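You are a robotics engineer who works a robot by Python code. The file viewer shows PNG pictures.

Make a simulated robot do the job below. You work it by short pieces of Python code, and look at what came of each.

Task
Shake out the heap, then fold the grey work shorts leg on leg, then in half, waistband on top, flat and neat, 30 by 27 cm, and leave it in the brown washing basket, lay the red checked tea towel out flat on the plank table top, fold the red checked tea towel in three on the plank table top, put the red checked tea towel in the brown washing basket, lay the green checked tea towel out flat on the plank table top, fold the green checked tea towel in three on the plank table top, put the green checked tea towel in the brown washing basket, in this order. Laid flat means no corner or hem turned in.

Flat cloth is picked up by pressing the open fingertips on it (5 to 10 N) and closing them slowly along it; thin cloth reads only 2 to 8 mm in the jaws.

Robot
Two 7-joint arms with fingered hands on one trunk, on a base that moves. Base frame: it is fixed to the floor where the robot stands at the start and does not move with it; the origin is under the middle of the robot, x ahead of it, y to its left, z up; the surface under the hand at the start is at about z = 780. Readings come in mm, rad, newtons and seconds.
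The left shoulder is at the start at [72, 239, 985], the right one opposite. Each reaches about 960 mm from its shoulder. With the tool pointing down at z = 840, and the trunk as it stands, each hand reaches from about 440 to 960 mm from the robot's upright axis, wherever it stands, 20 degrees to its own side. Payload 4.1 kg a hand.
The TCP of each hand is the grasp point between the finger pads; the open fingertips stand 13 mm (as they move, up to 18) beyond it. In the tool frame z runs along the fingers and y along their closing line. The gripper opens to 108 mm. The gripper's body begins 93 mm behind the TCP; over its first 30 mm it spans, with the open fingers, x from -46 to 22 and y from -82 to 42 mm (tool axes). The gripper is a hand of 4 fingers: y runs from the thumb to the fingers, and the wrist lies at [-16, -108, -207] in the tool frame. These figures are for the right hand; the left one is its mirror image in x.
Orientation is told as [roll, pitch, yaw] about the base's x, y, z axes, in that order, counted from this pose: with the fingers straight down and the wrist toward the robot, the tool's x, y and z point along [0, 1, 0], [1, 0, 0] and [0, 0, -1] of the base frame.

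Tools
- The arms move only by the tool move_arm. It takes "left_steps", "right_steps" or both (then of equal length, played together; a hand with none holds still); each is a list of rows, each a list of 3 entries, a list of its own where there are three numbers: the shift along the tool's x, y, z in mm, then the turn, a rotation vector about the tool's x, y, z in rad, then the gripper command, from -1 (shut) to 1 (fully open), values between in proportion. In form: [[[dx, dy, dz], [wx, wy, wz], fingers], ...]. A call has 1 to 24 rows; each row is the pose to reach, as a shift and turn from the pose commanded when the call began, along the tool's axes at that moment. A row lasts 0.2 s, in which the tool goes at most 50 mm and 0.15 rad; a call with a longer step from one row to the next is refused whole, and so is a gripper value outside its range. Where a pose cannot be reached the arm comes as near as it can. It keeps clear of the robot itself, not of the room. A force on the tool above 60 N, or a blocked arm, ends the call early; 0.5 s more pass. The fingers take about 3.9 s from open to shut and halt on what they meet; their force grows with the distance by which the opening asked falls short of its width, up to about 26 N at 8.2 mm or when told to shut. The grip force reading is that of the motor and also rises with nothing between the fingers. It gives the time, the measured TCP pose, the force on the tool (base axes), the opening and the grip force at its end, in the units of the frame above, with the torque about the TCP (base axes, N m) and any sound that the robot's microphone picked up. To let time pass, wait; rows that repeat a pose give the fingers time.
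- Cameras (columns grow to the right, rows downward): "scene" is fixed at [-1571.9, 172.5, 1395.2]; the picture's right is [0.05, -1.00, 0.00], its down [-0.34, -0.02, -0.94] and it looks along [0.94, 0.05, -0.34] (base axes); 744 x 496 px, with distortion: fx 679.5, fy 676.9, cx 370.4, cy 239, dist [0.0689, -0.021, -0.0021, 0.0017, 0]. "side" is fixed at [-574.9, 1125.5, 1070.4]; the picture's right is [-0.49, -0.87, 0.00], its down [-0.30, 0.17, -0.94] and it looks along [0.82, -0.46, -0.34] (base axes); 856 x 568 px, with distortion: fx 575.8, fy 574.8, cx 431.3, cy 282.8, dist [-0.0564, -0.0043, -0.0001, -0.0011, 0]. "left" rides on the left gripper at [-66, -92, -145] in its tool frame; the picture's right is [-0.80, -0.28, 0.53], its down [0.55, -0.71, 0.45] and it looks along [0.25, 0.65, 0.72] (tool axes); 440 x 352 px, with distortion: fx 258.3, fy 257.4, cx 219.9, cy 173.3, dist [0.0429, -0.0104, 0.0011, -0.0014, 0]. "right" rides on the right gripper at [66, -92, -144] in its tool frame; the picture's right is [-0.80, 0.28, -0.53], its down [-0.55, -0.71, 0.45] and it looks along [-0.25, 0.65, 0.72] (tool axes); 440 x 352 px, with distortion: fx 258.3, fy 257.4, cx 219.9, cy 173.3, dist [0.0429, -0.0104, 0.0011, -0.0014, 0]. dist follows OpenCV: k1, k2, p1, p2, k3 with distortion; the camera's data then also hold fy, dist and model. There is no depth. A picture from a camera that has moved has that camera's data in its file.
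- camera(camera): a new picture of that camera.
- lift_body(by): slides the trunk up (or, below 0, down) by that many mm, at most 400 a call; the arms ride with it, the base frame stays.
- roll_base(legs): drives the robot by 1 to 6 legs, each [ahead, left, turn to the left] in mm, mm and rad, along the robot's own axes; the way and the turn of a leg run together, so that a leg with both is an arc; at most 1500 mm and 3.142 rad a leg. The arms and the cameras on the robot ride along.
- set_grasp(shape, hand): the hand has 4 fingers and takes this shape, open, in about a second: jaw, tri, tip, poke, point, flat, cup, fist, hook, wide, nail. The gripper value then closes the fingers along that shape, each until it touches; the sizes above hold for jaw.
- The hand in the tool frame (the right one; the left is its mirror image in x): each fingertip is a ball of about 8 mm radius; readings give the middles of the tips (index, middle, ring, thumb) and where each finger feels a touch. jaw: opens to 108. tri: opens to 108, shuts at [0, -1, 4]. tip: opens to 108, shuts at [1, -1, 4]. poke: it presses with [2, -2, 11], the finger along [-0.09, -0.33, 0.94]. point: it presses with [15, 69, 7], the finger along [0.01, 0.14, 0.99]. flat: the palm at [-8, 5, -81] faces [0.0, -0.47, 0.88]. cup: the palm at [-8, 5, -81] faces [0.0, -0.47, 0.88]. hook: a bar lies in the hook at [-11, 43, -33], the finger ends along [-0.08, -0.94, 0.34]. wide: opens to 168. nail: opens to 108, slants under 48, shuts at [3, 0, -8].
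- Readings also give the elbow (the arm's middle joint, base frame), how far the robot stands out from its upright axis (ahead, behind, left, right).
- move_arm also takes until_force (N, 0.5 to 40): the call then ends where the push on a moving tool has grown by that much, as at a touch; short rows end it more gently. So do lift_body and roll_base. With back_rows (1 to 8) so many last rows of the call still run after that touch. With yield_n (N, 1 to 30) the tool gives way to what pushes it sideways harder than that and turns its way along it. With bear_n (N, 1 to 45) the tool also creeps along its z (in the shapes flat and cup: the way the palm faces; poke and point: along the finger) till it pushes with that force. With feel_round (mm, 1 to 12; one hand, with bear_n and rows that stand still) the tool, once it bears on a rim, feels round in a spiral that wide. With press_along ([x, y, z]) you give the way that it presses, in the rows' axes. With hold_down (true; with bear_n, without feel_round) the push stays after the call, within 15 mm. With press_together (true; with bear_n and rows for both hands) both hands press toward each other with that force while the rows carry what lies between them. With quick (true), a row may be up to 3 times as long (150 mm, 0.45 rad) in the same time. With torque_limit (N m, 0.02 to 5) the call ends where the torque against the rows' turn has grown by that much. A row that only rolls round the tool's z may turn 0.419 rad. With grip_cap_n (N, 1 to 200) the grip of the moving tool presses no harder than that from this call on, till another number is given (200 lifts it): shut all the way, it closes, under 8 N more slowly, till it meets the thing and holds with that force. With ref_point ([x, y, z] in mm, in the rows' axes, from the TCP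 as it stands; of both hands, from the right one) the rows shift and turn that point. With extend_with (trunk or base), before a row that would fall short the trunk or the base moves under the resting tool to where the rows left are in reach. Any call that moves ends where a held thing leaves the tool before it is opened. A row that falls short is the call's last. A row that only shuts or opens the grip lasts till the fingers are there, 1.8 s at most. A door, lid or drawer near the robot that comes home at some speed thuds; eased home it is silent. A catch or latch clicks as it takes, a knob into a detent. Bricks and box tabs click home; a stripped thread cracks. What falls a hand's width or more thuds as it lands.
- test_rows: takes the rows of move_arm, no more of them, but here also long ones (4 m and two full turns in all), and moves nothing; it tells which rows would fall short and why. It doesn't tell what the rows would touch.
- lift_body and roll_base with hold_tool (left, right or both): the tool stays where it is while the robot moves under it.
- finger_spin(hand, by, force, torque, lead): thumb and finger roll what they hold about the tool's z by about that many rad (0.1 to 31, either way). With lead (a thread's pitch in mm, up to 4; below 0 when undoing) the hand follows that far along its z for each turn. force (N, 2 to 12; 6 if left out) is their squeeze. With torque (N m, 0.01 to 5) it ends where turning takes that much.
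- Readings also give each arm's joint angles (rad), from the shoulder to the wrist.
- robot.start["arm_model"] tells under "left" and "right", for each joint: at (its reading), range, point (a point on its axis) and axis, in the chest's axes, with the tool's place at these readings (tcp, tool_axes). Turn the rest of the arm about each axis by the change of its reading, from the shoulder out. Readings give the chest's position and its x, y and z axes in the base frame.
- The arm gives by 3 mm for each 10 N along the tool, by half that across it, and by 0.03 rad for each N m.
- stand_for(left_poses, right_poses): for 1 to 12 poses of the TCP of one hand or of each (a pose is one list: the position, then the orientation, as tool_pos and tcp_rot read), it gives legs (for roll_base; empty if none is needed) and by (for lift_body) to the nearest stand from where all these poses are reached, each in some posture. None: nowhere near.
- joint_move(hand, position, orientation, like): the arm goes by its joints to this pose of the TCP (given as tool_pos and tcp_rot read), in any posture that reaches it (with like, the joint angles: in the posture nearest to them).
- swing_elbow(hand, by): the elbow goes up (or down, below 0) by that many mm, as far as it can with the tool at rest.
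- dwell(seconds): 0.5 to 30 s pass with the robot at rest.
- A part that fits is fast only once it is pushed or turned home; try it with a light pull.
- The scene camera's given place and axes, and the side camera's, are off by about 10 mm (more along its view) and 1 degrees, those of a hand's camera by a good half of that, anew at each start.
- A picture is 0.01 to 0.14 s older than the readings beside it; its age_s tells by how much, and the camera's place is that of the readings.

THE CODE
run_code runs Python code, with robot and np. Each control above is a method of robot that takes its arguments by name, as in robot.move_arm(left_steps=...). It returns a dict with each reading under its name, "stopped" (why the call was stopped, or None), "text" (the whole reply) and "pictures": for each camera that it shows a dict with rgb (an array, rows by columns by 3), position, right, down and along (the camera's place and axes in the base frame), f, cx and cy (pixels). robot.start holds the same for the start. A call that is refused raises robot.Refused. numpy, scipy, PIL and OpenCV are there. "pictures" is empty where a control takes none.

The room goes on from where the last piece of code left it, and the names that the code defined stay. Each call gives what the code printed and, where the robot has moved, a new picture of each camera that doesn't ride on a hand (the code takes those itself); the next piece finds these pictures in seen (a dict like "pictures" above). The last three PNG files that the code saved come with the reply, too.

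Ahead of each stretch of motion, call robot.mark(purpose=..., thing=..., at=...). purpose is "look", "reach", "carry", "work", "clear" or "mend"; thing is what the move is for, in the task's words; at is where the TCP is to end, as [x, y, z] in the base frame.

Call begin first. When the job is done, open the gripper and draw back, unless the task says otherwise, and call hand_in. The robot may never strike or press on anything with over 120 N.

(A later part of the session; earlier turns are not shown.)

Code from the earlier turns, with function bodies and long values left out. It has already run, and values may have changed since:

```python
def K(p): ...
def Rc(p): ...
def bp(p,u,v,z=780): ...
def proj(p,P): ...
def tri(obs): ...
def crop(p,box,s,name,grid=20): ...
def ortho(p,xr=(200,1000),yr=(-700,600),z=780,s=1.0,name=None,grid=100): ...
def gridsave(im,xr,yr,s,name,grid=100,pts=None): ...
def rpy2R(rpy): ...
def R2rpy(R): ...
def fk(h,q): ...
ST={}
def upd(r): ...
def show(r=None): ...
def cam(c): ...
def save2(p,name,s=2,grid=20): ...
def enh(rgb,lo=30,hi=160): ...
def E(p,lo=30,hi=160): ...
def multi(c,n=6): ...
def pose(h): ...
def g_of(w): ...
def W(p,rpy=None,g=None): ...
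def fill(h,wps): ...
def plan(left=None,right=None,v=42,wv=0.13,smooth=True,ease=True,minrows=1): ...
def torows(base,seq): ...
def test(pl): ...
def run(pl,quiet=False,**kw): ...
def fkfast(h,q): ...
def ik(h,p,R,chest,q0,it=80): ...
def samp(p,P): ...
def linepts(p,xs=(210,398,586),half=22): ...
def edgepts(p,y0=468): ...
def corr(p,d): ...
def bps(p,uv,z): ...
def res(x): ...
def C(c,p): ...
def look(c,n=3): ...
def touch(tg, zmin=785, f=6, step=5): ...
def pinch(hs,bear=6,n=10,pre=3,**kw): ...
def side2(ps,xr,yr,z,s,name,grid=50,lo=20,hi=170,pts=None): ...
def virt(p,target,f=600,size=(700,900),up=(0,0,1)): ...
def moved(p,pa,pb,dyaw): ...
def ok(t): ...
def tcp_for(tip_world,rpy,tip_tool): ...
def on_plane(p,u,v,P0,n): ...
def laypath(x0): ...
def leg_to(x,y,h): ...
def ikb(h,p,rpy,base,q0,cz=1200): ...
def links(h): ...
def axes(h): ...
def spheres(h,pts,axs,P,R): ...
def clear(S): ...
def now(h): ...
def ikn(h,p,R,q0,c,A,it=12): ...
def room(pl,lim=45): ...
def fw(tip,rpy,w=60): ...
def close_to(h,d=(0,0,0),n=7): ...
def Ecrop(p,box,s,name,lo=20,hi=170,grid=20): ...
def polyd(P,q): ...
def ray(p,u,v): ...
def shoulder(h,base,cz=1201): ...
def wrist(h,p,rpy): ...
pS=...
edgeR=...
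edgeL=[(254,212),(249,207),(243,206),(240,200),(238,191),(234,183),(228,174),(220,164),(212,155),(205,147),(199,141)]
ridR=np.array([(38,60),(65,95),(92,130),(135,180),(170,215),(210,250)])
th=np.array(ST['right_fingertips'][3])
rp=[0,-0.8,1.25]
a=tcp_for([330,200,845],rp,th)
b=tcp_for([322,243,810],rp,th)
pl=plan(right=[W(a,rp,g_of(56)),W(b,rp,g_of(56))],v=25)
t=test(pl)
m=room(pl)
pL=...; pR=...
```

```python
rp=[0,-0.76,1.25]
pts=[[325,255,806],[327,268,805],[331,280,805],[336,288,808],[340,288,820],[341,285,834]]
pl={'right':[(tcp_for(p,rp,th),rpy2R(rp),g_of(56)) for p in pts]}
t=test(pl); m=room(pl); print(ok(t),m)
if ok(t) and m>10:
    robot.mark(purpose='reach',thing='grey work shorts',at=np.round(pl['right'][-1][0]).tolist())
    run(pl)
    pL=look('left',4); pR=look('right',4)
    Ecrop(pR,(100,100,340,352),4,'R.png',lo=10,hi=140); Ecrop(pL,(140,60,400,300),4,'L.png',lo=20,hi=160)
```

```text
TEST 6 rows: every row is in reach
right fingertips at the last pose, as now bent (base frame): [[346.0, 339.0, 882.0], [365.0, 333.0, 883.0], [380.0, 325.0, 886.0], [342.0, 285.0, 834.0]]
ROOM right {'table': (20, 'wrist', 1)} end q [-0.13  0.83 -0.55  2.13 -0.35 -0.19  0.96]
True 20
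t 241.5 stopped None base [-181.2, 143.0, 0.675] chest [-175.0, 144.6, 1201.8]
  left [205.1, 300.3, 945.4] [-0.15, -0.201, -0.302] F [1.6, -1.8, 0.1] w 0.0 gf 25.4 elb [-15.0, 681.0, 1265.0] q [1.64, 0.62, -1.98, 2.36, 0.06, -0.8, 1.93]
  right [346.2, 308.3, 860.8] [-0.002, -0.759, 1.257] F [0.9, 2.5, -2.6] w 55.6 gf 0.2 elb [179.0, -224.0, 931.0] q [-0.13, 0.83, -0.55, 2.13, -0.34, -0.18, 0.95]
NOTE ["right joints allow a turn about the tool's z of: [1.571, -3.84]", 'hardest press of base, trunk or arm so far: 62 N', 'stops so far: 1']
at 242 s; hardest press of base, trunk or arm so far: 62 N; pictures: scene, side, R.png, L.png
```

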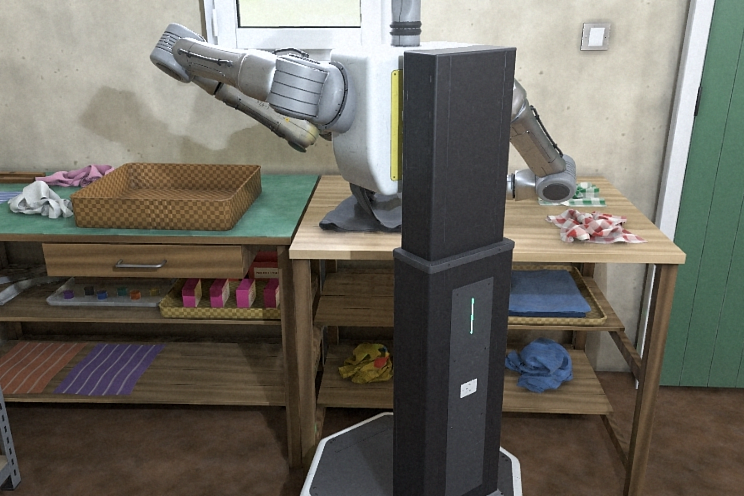

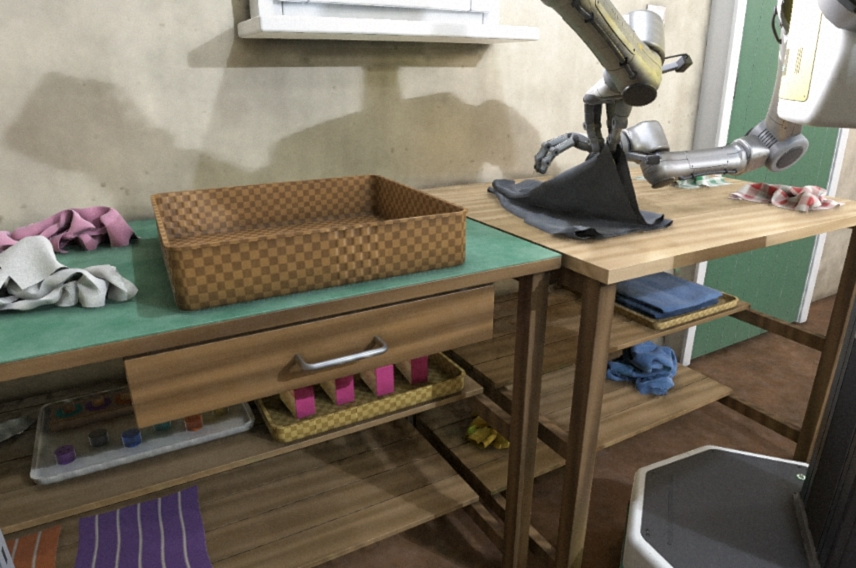

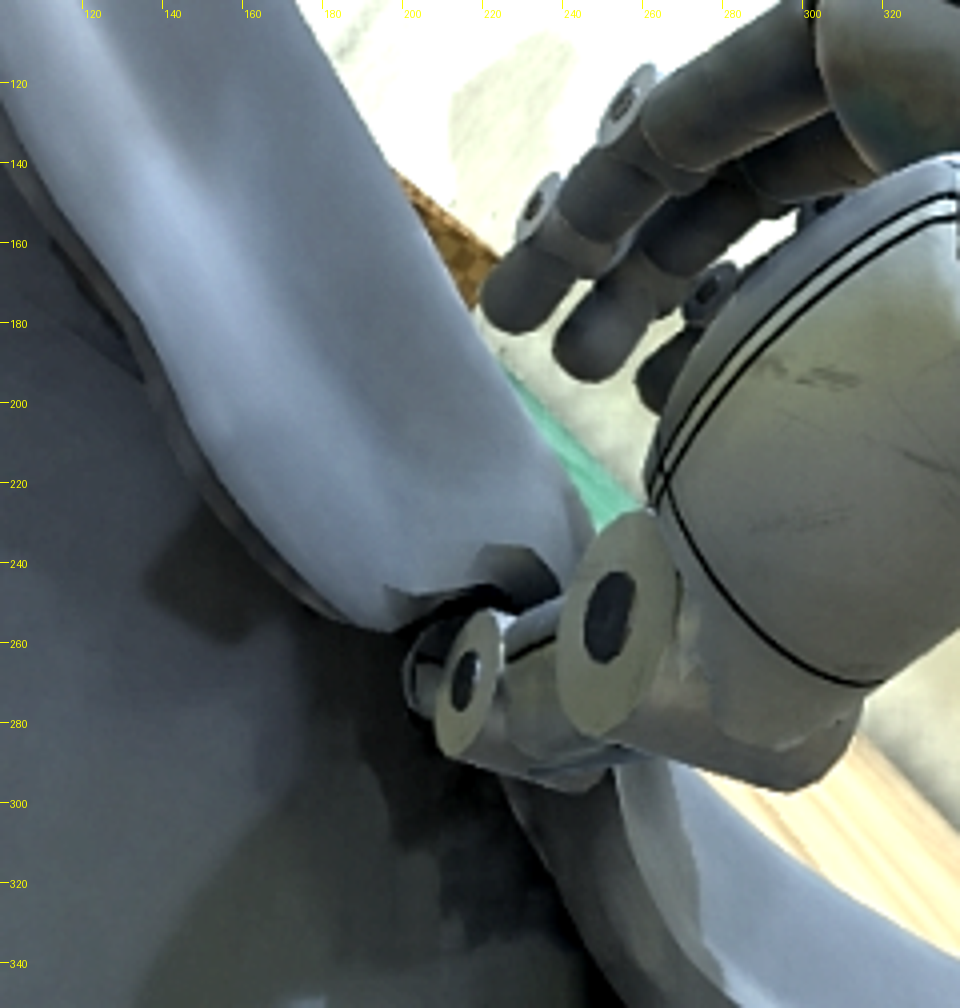

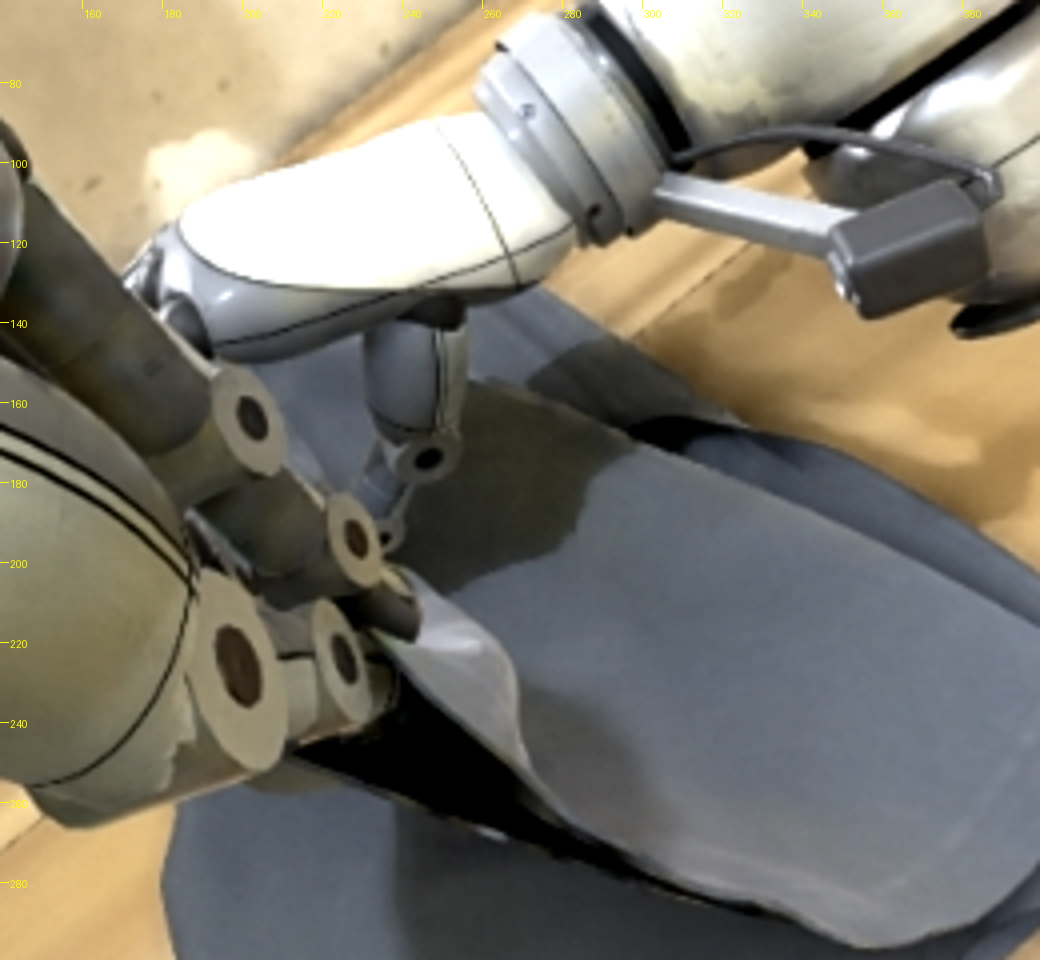

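```python
R=rpy2R(rp); p0=tcp_for([341,285,834],rp,th)
seq=[]
n=8
for i in range(1,n+1):
    f=i/n
    p=p0+R@np.array([0,-16*f,9*min(1,2.5*f)])
    seq.append((p,R,g_of(56)+(-1-g_of(56))*f))
seq+= [seq[-1]]*3
pl={'right':seq}
robot.mark(purpose='reach',thing='grey work shorts',at=np.round(seq[-1][0]).tolist())
run(pl)
pL=look('left',4); pR=look('right',4)
Ecrop(pR,(100,100,340,352),4,'R.png',lo=10,hi=140); Ecrop(pL,(140,60,400,300),4,'L.png',lo=20,hi=160)
```

```text
t 244.5 stopped None base [-181.2, 143.0, 0.675] chest [-175.0, 144.6, 1201.8]
  left [205.3, 300.3, 945.2] [-0.15, -0.201, -0.302] F [2.2, -1.8, -0.2] w 0.0 gf 25.7 elb [-15.0, 681.0, 1265.0] q [1.64, 0.62, -1.98, 2.36, 0.06, -0.8, 1.93]
  right [345.2, 303.6, 844.5] [0.0, -0.759, 1.246] F [0.0, 1.5, -0.3] w 0.0 gf 26.2 elb [163.0, -224.0, 922.0] q [-0.17, 0.79, -0.53, 2.1, -0.36, -0.14, 0.93]
NOTE ["right joints allow a turn about the tool's z of: [1.396, -3.84]", 'hardest press of base, trunk or arm so far: 62 N', 'stops so far: 1']
at 245 s; hardest press of base, trunk or arm so far: 62 N; pictures: scene, side, R.png, L.png
```

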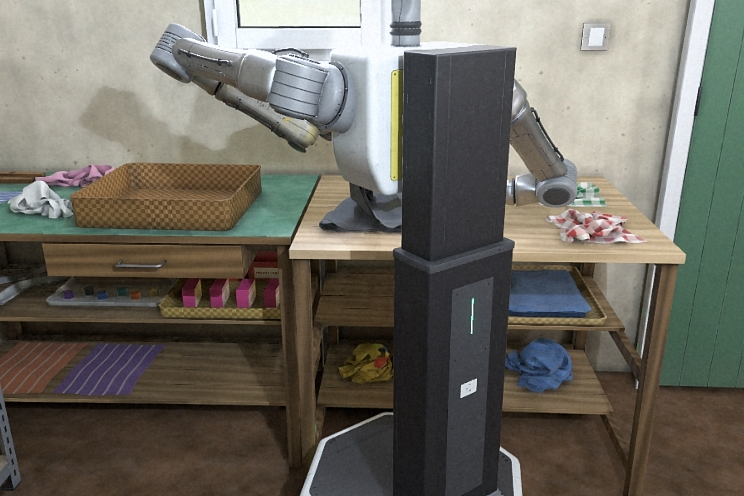

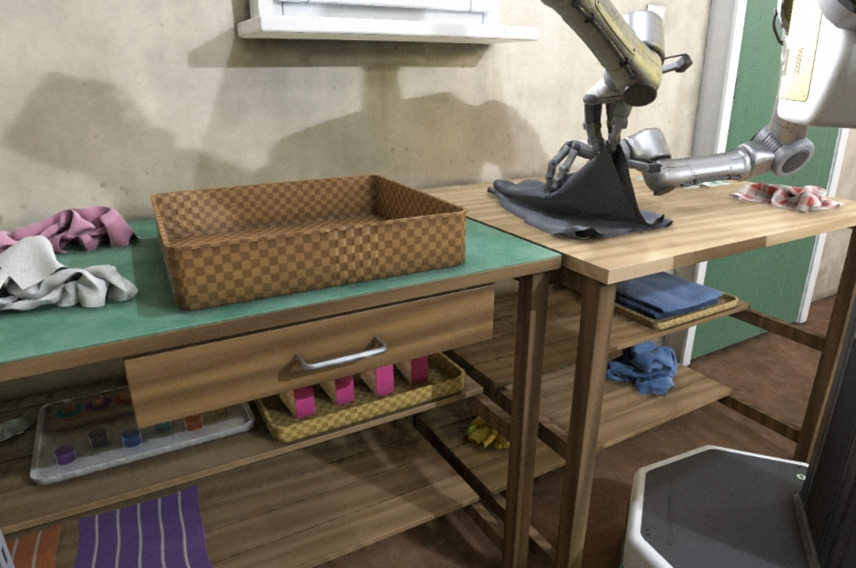

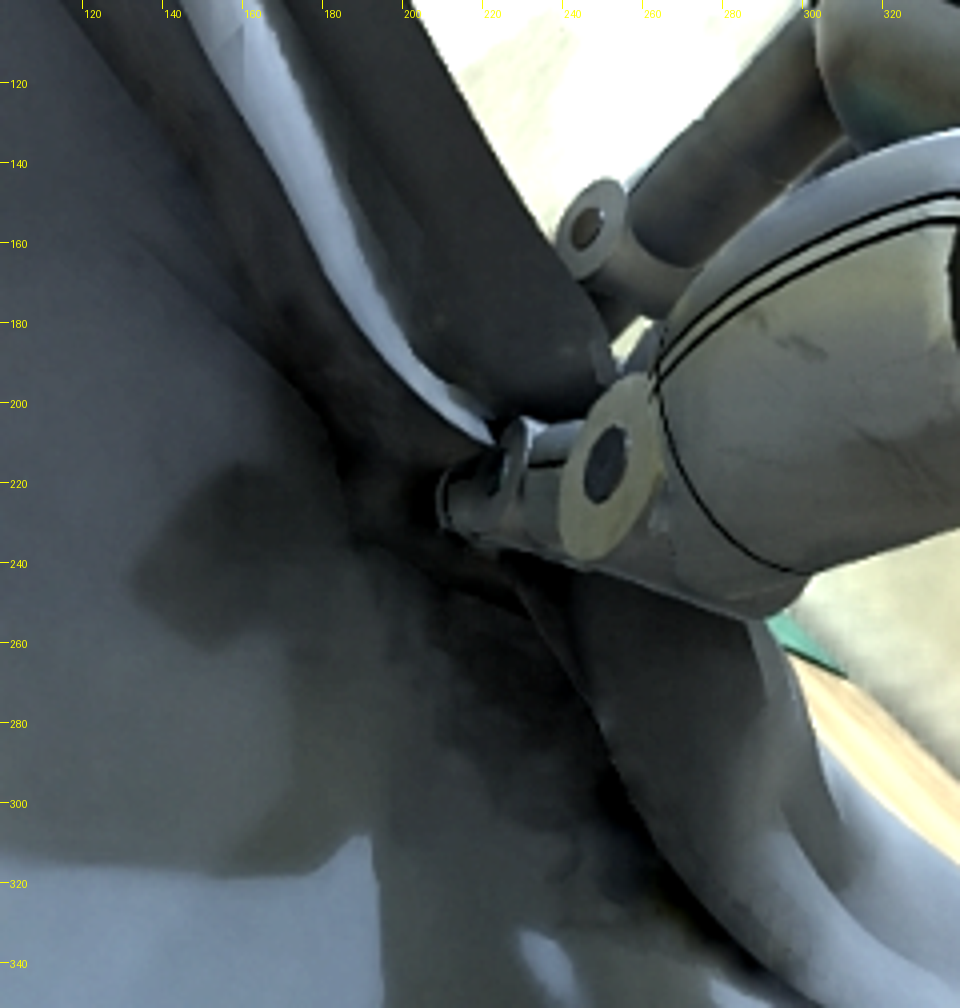

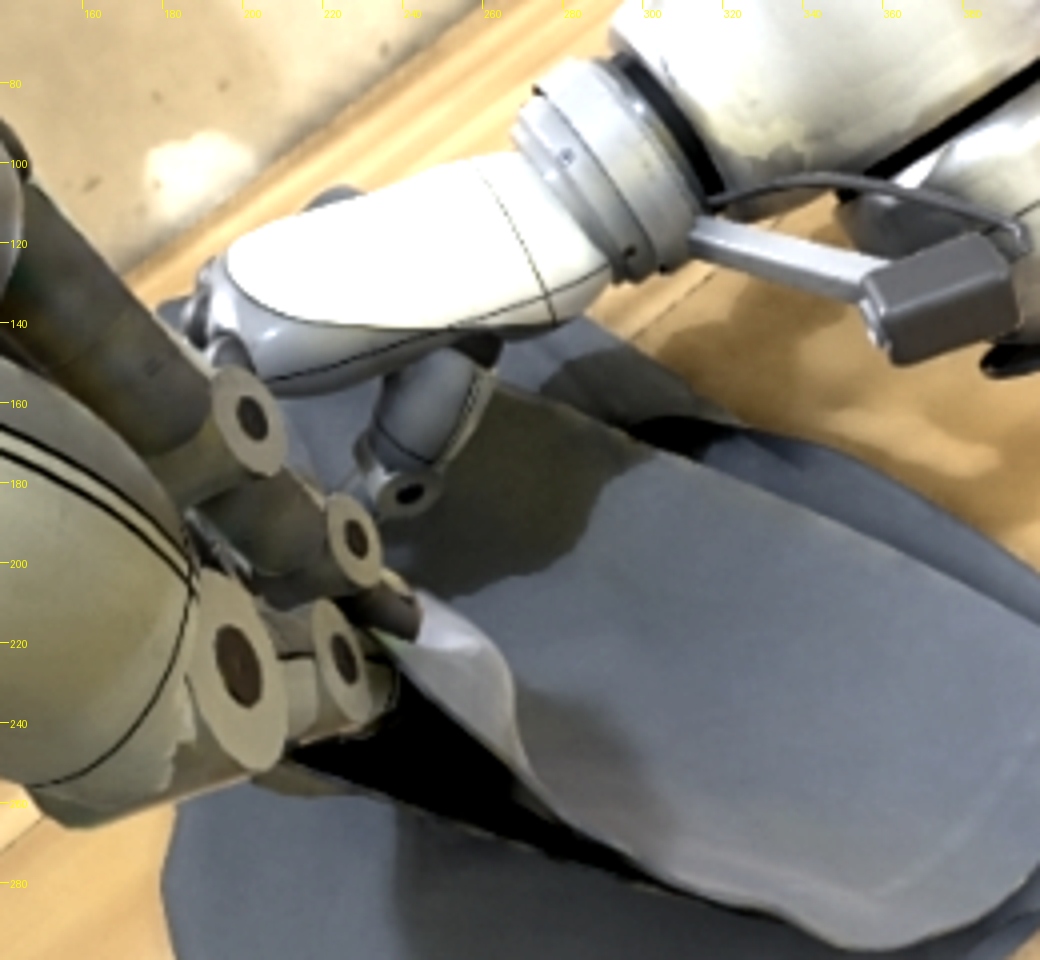

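```python
pl=plan(left=[W([202,315,932],[-0.18,-0.2,-0.3],-1),W([193,352,885],[-0.25,-0.18,-0.3],-1),W([187,374,828],[-0.3,-0.15,-0.3],-1)],
        right=[W([353,308,892],[0,-0.4,1.25],-1),W([356,348,890],[0,0.0,1.25],-1),W([352,385,842],[0,0.35,1.25],-1)],v=18,wv=0.1)
print([round(float(np.linalg.norm(a[0]-b[0]))) for a,b in zip(pl['left'],pl['right'])])
t=test(pl); m=room(pl); print(ok(t),m)
if ok(t) and m>10:
    robot.mark(purpose='work',thing='grey work shorts',at=[352,385,842])
    run(pl)
    pL=look('left',4); pR=look('right',4); pS=look('side',3)
    Ecrop(pR,(0,0,440,352),2,'R.png',lo=20,hi=160); Ecrop(pL,(0,0,440,352),2,'L.png',lo=20,hi=160)
    Ecrop(pS,(470,100,720,270),4,'S.png',lo=10,hi=190)
```

```text
[169, 164, 159, 157, 157, 157, 159, 161, 163, 164, 165, 165, 166]
TEST 13 rows: every row is in reach
left fingertips at the last pose, as now bent (base frame): [[187.0, 362.0, 826.0], [190.0, 385.0, 820.0], [195.0, 399.0, 820.0], [182.0, 373.0, 825.0]]
right fingertips at the last pose, as now bent (base frame): [[342.0, 391.0, 836.0], [364.0, 381.0, 838.0], [377.0, 377.0, 842.0], [348.0, 379.0, 840.0]]
ROOM left {} end q [ 1.3   0.77 -1.99  2.09 -0.15 -0.4   1.86]
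ROOM right {} end q [ 1.03  0.9  -1.28  2.03  1.02 -1.23  0.81]
True 47
t 248.3 stopped None base [-181.2, 143.0, 0.675] chest [-174.3, 146.3, 1201.3]
  left [187.3, 374.4, 828.7] [-0.298, -0.154, -0.297] F [6.4, -0.1, 4.9] w 0.0 gf 26.0 elb [-100.0, 730.0, 1156.0] q [1.29, 0.77, -1.98, 2.11, -0.13, -0.43, 1.84]
  right [349.4, 384.7, 841.6] [0.0, 0.354, 1.253] F [-3.6, -2.6, -0.6] w 0.0 gf 26.0 elb [409.0, 12.0, 1109.0] q [1.02, 0.9, -1.26, 2.05, 1.01, -1.25, 0.81]
NOTE ["left joints allow a turn about the tool's z of: [2.793, -2.094]", "right joints allow a turn about the tool's z of: [2.269, -3.491]", 'hardest press of base, trunk or arm so far: 62 N', 'stops so far: 1']
at 249 s; hardest press of base, trunk or arm so far: 62 N; pictures: scene, side, R.png, L.png, S.png
```

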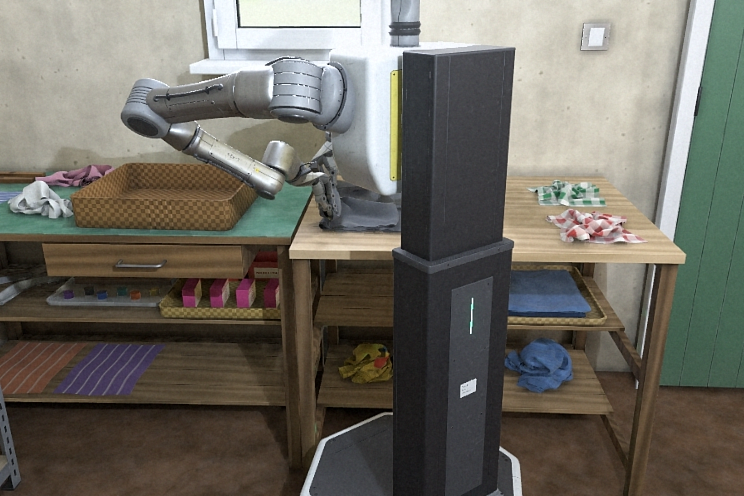

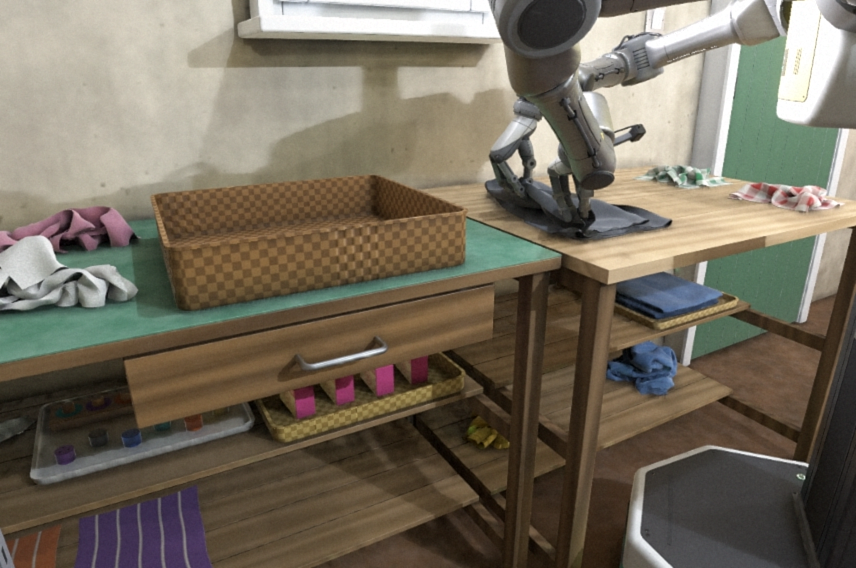

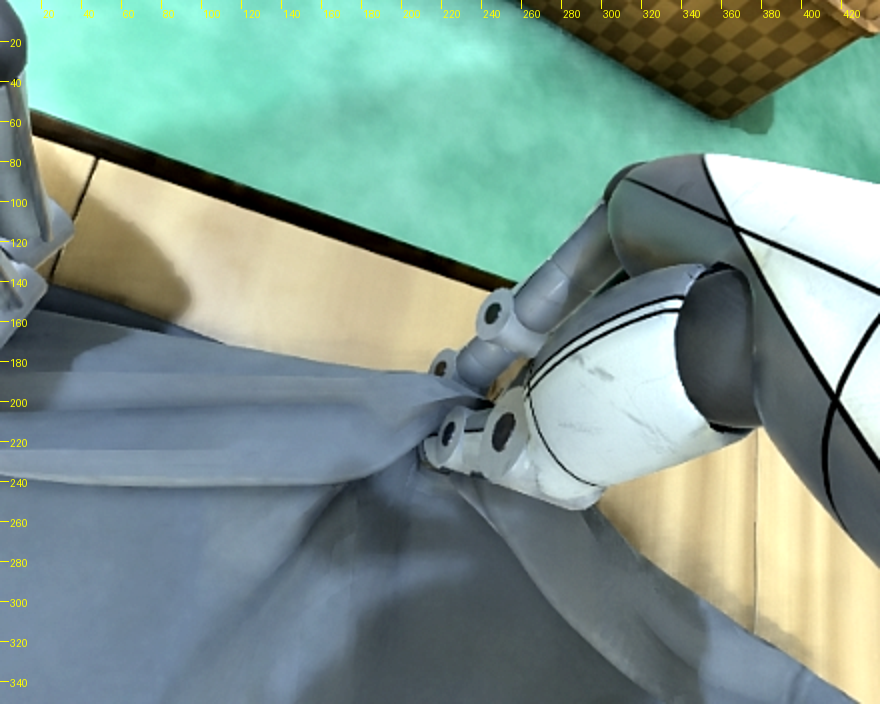

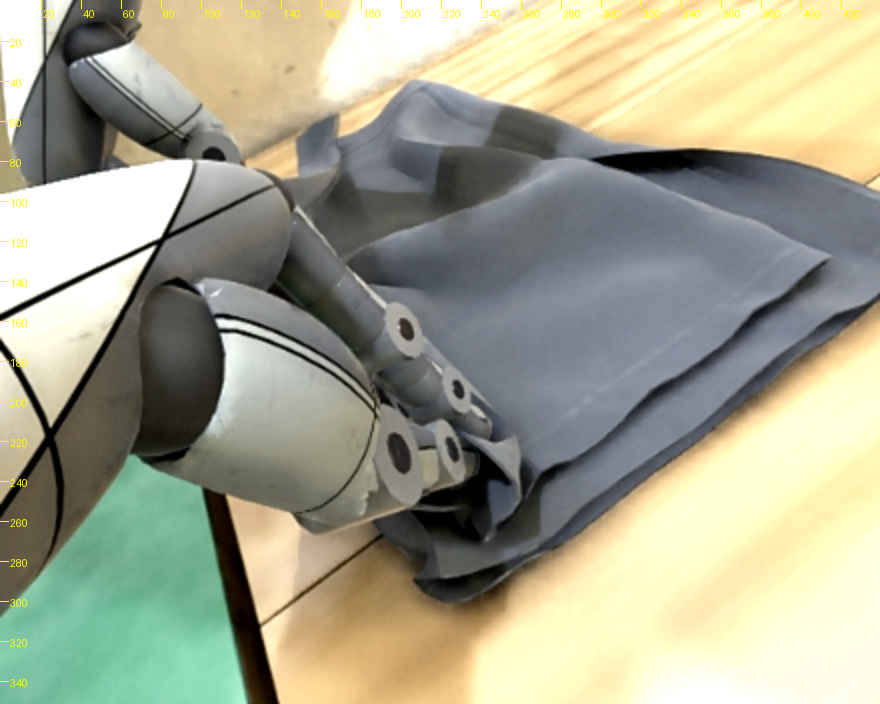

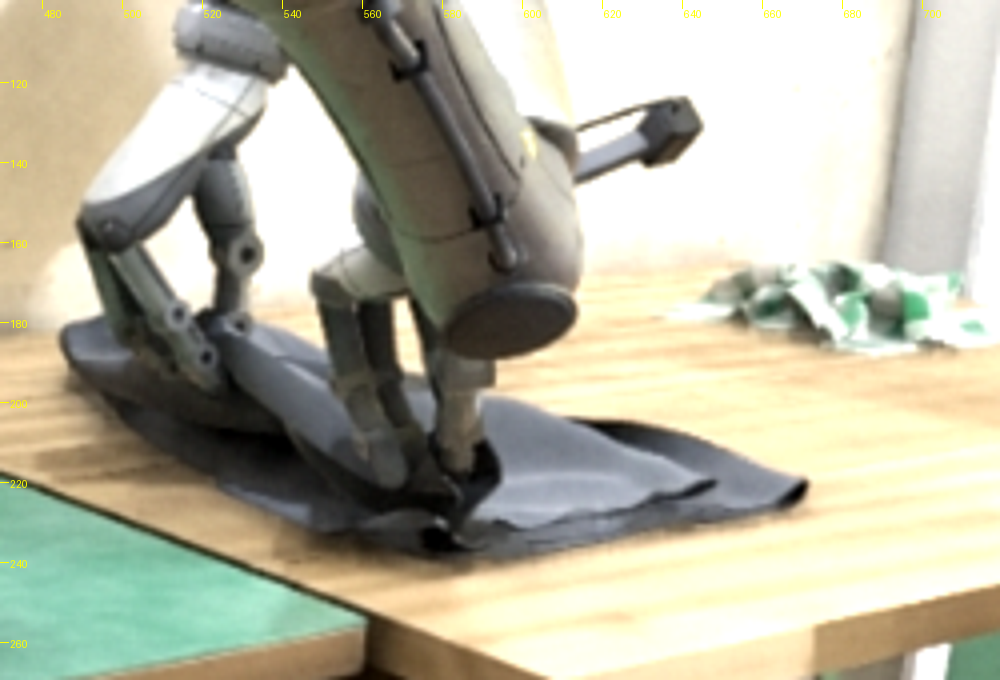

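```python
pl=plan(right=[W([346,378,836],[0,0.2,1.25],-1),W([344,372,832],[0,0.05,1.25],-1)],v=10,wv=0.1)
R=rpy2R([0,0.05,1.25]); p=np.array([344,372,832.])
pl['right']+= [(p+R@np.array([0,3,0]),R,g_of(12)),(p+R@np.array([0,6,0]),R,g_of(22)),(p+R@np.array([0,6,0]),R,g_of(22))]
robot.mark(purpose='mend',thing='grey work shorts',at=[346,378,832])
run(pl)
pL=look('left',4); pR=look('right',4); pS=look('side',3)
Ecrop(pR,(60,100,380,352),3,'R.png',lo=20,hi=160); Ecrop(pL,(0,0,440,352),2,'L.png',lo=20,hi=160)
Ecrop(pS,(470,130,620,250),7,'S.png',lo=10,hi=150)
```

```text
t 250.7 stopped None base [-181.2, 143.0, 0.675] chest [-174.5, 146.0, 1201.3]
  left [186.3, 373.8, 828.1] [-0.3, -0.15, -0.295] F [1.5, -0.4, 3.4] w 0.0 gf 26.4 elb [-100.0, 730.0, 1156.0] q [1.3, 0.77, -1.98, 2.12, -0.13, -0.43, 1.84]
  right [348.0, 378.7, 831.7] [0.0, 0.045, 1.253] F [0.0, 0.6, -0.2] w 24.8 gf 0.2 elb [389.0, -57.0, 1070.0] q [0.79, 0.99, -1.21, 2.18, 0.6, -1.04, 0.9]
NOTE ["right joints allow a turn about the tool's z of: [1.222, -3.84]", 'hardest press of base, trunk or arm so far: 62 N', 'stops so far: 1']
at 251 s; hardest press of base, trunk or arm so far: 62 N; pictures: scene, side, R.png, L.png, S.png
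```

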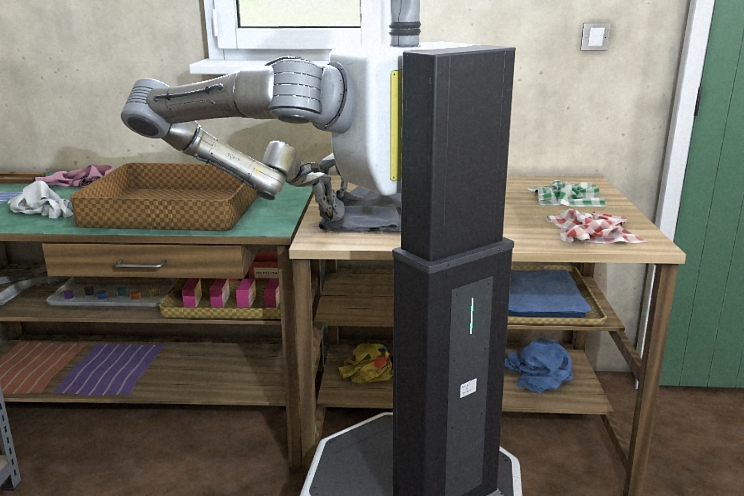

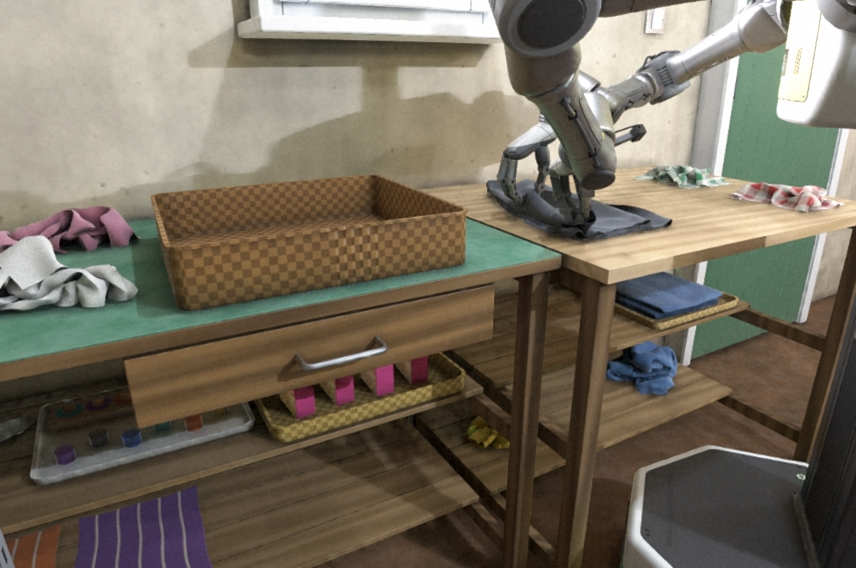

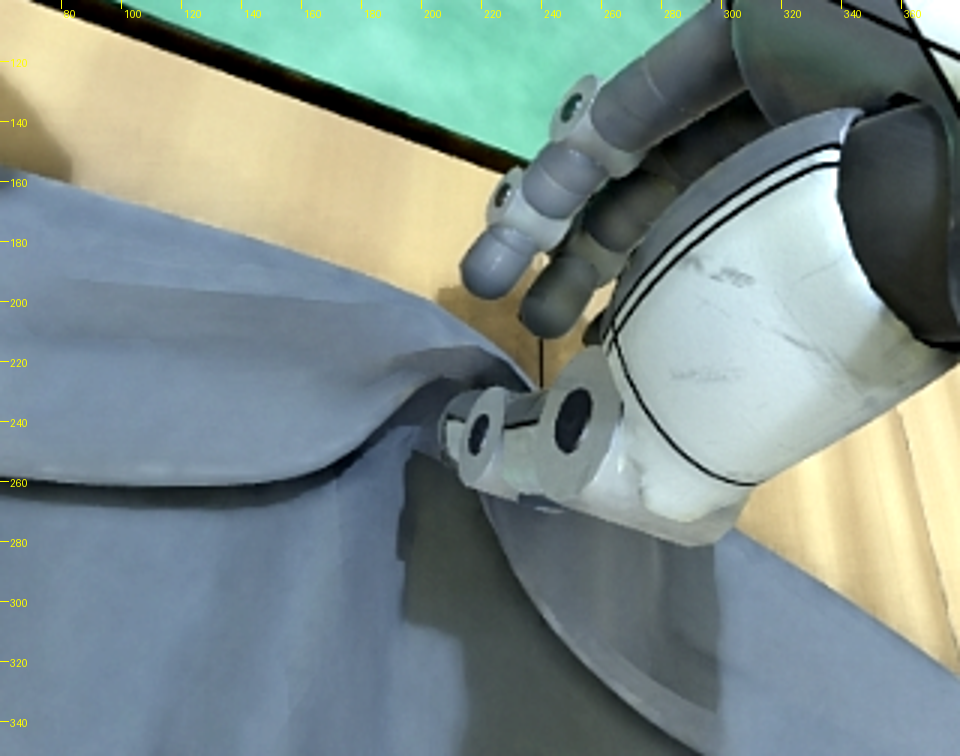

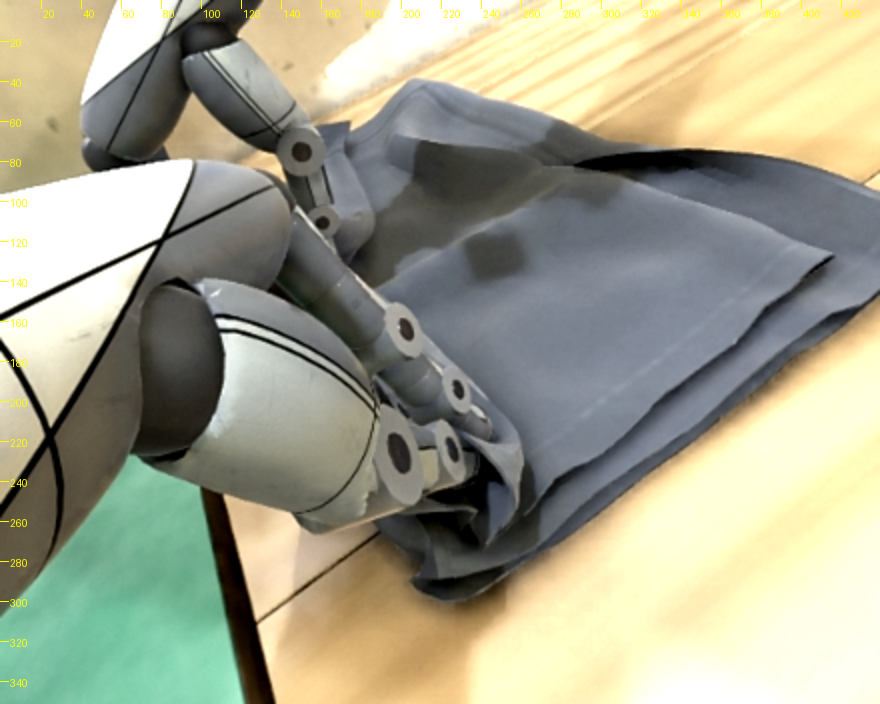

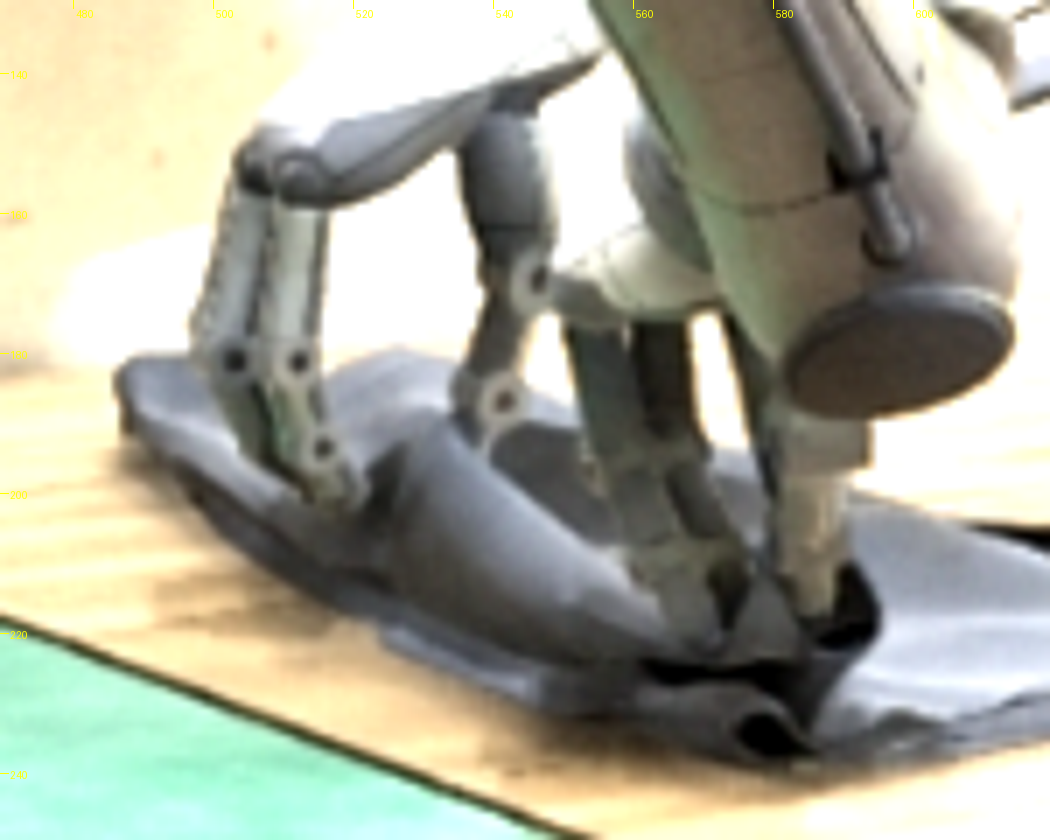

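```python
p,R=now('right')[:2]
p=np.array([346,378,834.]); R=rpy2R([0,0.05,1.25])
seq=[(p+R@np.array([0,8*f,0]),R,g_of(22)+(-1-g_of(22))*f) for f in (0.33,0.66,1,1,1)]
robot.mark(purpose='reach',thing='grey work shorts',at=np.round(seq[-1][0]).tolist())
run({'right':seq},quiet=True); show()
pR=look('right',3); Ecrop(pR,(60,100,380,352),3,'R0.png',lo=20,hi=160)
pl=plan(left=[W([189,362,862],[-0.25,-0.15,-0.3],-1),W([190,305,940],[-0.15,-0.12,-0.3],-1),W([190,225,1003],[-0.05,-0.08,-0.3],-1)],
        right=[W([346,372,872],[0,0.15,1.25],-1),W([346,310,950],[0,0.25,1.25],-1),W([346,228,1015],[0,0.3,1.25],-1)],v=25,wv=0.1)
print([round(float(np.linalg.norm(a[0]-b[0]))) for a,b in zip(pl['left'],pl['right'])])
t=test(pl); m=room(pl); print(ok(t),m)
```

```text
Traceback (most recent call last):
  File "code110", line 1, in <module>
    p,R=now('right')[:2]
        ~~~~~~~~~~~~^^^^
KeyError: slice(None, 2, None)
at 251 s; hardest press of base, trunk or arm so far: 62 N; pictures: none, as the robot has not moved
```

```python
p=np.array([347,378,834.]); R=rpy2R([0,0.05,1.25])
seq=[(p+R@np.array([0,8*f,0]),R,g_of(22)+(-1-g_of(22))*f) for f in (0.33,0.66,1,1,1)]
robot.mark(purpose='reach',thing='grey work shorts',at=np.round(seq[-1][0]).tolist())
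run({'right':seq})
pR=look('right',3); Ecrop(pR,(60,100,380,352),3,'R0.png',lo=20,hi=160)
pS=look('side',3); Ecrop(pS,(470,130,620,250),7,'S.png',lo=10,hi=150)
pl=plan(left=[W([189,362,862],[-0.25,-0.15,-0.3],-1),W([190,305,940],[-0.15,-0.12,-0.3],-1),W([190,225,1003],[-0.05,-0.08,-0.3],-1)],
        right=[W([346,372,872],[0,0.15,1.25],-1),W([346,310,950],[0,0.25,1.25],-1),W([346,228,1015],[0,0.3,1.25],-1)],v=25,wv=0.1)
print([round(float(np.linalg.norm(a[0]-b[0]))) for a,b in zip(pl['left'],pl['right'])])
t=test(pl); m=room(pl); print(ok(t),m)
```

```text
t 252.3 stopped None base [-181.2, 143.0, 0.675] chest [-174.5, 146.1, 1201.3]
  left [186.4, 373.9, 828.1] [-0.3, -0.15, -0.295] F [1.5, -0.4, 3.3] w 0.0 gf 26.4 elb [-100.0, 730.0, 1156.0] q [1.3, 0.77, -1.98, 2.12, -0.13, -0.43, 1.84]
  right [349.4, 385.4, 834.2] [0.0, 0.045, 1.244] F [-0.2, -2.0, 0.0] w 0.0 gf 5.8 elb [390.0, -51.0, 1070.0] q [0.8, 0.98, -1.2, 2.17, 0.61, -1.05, 0.91]
NOTE ["right joints allow a turn about the tool's z of: [1.92, -3.84]", 'hardest press of base, trunk or arm so far: 62 N', 'stops so far: 1']
[162, 159, 157, 157, 157, 157, 156, 156, 156, 156, 156]
TEST 11 rows: every row is in reach
left fingertips at the last pose, as now bent (base frame): [[190.0, 215.0, 999.0], [193.0, 238.0, 998.0], [197.0, 251.0, 1001.0], [185.0, 225.0, 1000.0]]
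right fingertips at the last pose, as now bent (base frame): [[338.0, 232.0, 1011.0], [354.0, 229.0, 1009.0], [372.0, 220.0, 1015.0], [342.0, 217.0, 1013.0]]
ROOM left {} end q [ 1.99  0.42 -1.88  2.44  0.48 -0.93  2.02]
ROOM right {} end q [ 1.09  1.49 -1.    2.51  1.41 -1.23  0.75]
True 107
at 253 s; hardest press of base, trunk or arm so far: 62 N; pictures: scene, side, R0.png, S.png
```

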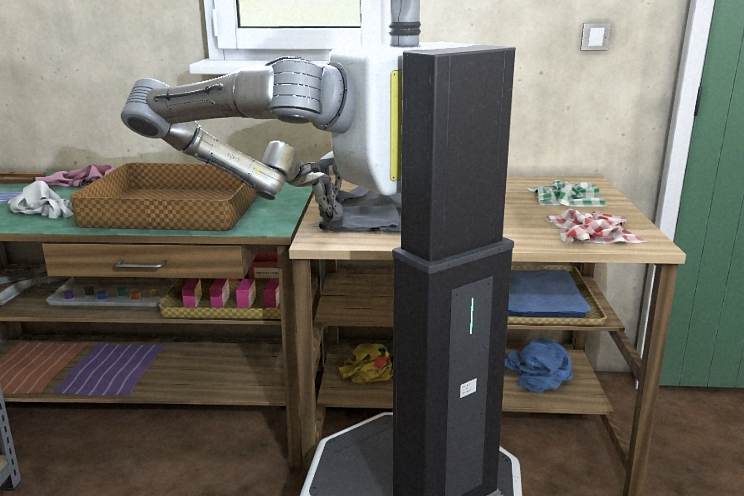

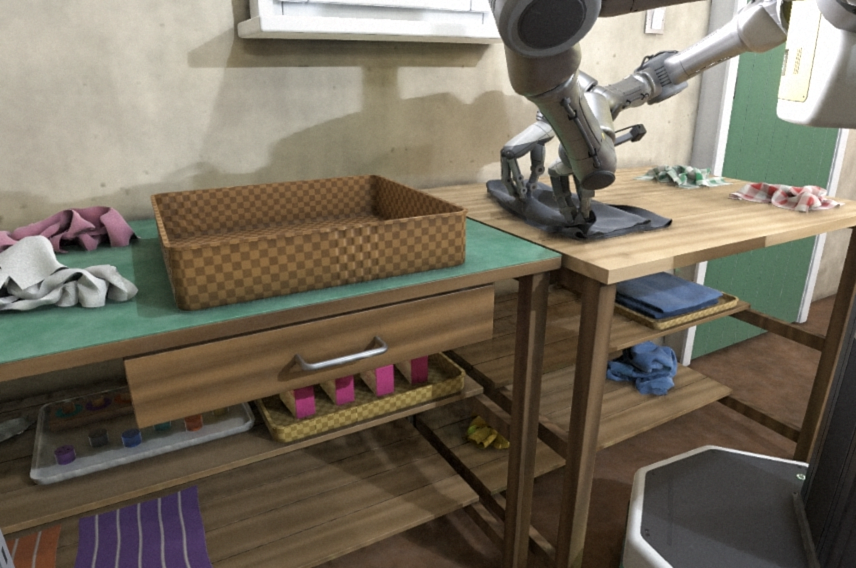

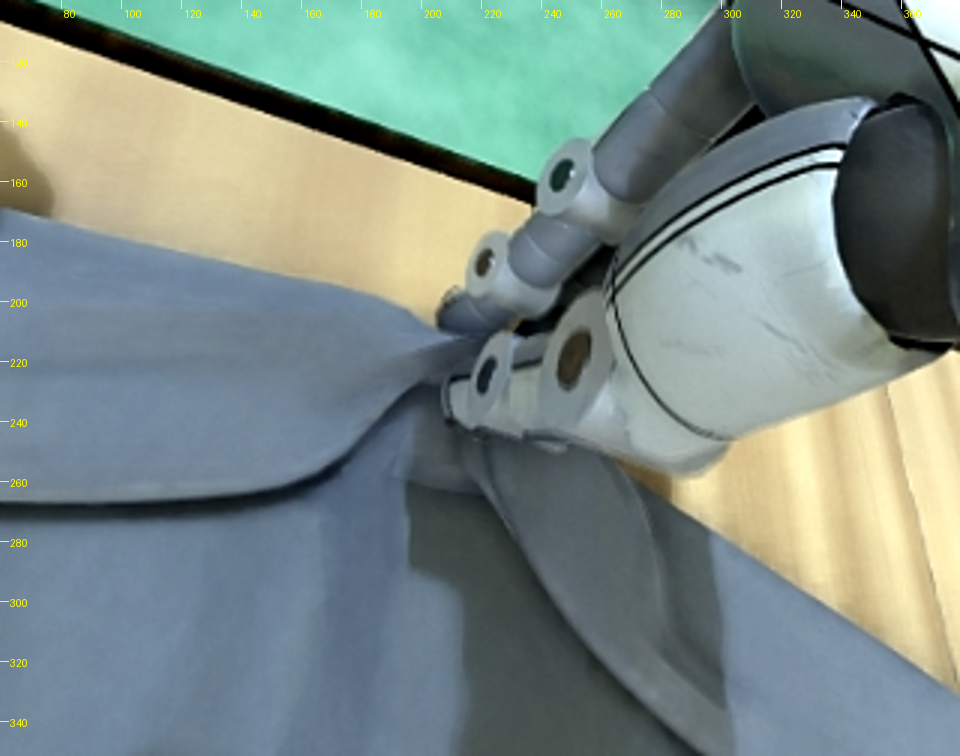

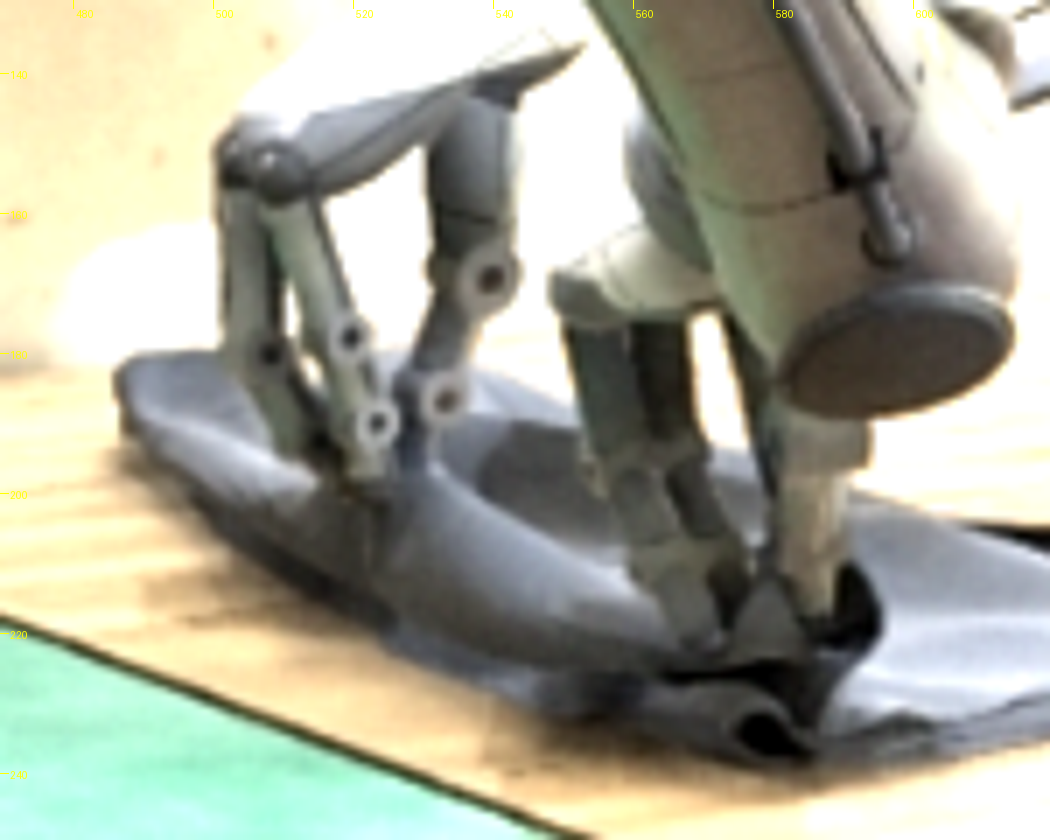

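```python
robot.mark(purpose='mend',thing='grey work shorts',at=[346,228,1015])
pl['right']=[pl['right'][0]]+pl['right']; pl['left']=[pl['left'][0]]+pl['left']
run(pl)
pL=look('left',4); pR=look('right',4); pS=look('side',3)
Ecrop(pR,(0,0,440,352),2,'R.png',lo=20,hi=160); Ecrop(pL,(0,0,440,352),2,'L.png',lo=20,hi=160)
Ecrop(pS,(470,70,720,270),4,'S.png',lo=10,hi=170)
```

```text
t 255.9 stopped None base [-181.2, 143.0, 0.675] chest [-174.1, 144.6, 1202.3]
  left [190.3, 225.3, 1003.5] [-0.052, -0.082, -0.302] F [1.2, -1.4, 1.3] w 0.0 gf 26.1 elb [42.0, 574.0, 1382.0] q [2.0, 0.41, -1.89, 2.44, 0.47, -0.92, 2.05]
  right [346.0, 228.4, 1015.5] [-0.002, 0.3, 1.251] F [0.1, -1.3, -1.5] w 0.0 gf 26.0 elb [378.0, -160.0, 1254.0] q [1.08, 1.49, -0.99, 2.51, 1.41, -1.24, 0.75]
NOTE ["left joints allow a turn about the tool's z of: [2.443, -1.396]", "right joints allow a turn about the tool's z of: [0.0, -3.84]", 'hardest press of base, trunk or arm so far: 62 N', 'stops so far: 1']
at 257 s; hardest press of base, trunk or arm so far: 62 N; pictures: scene, side, R.png, L.png, S.png
```

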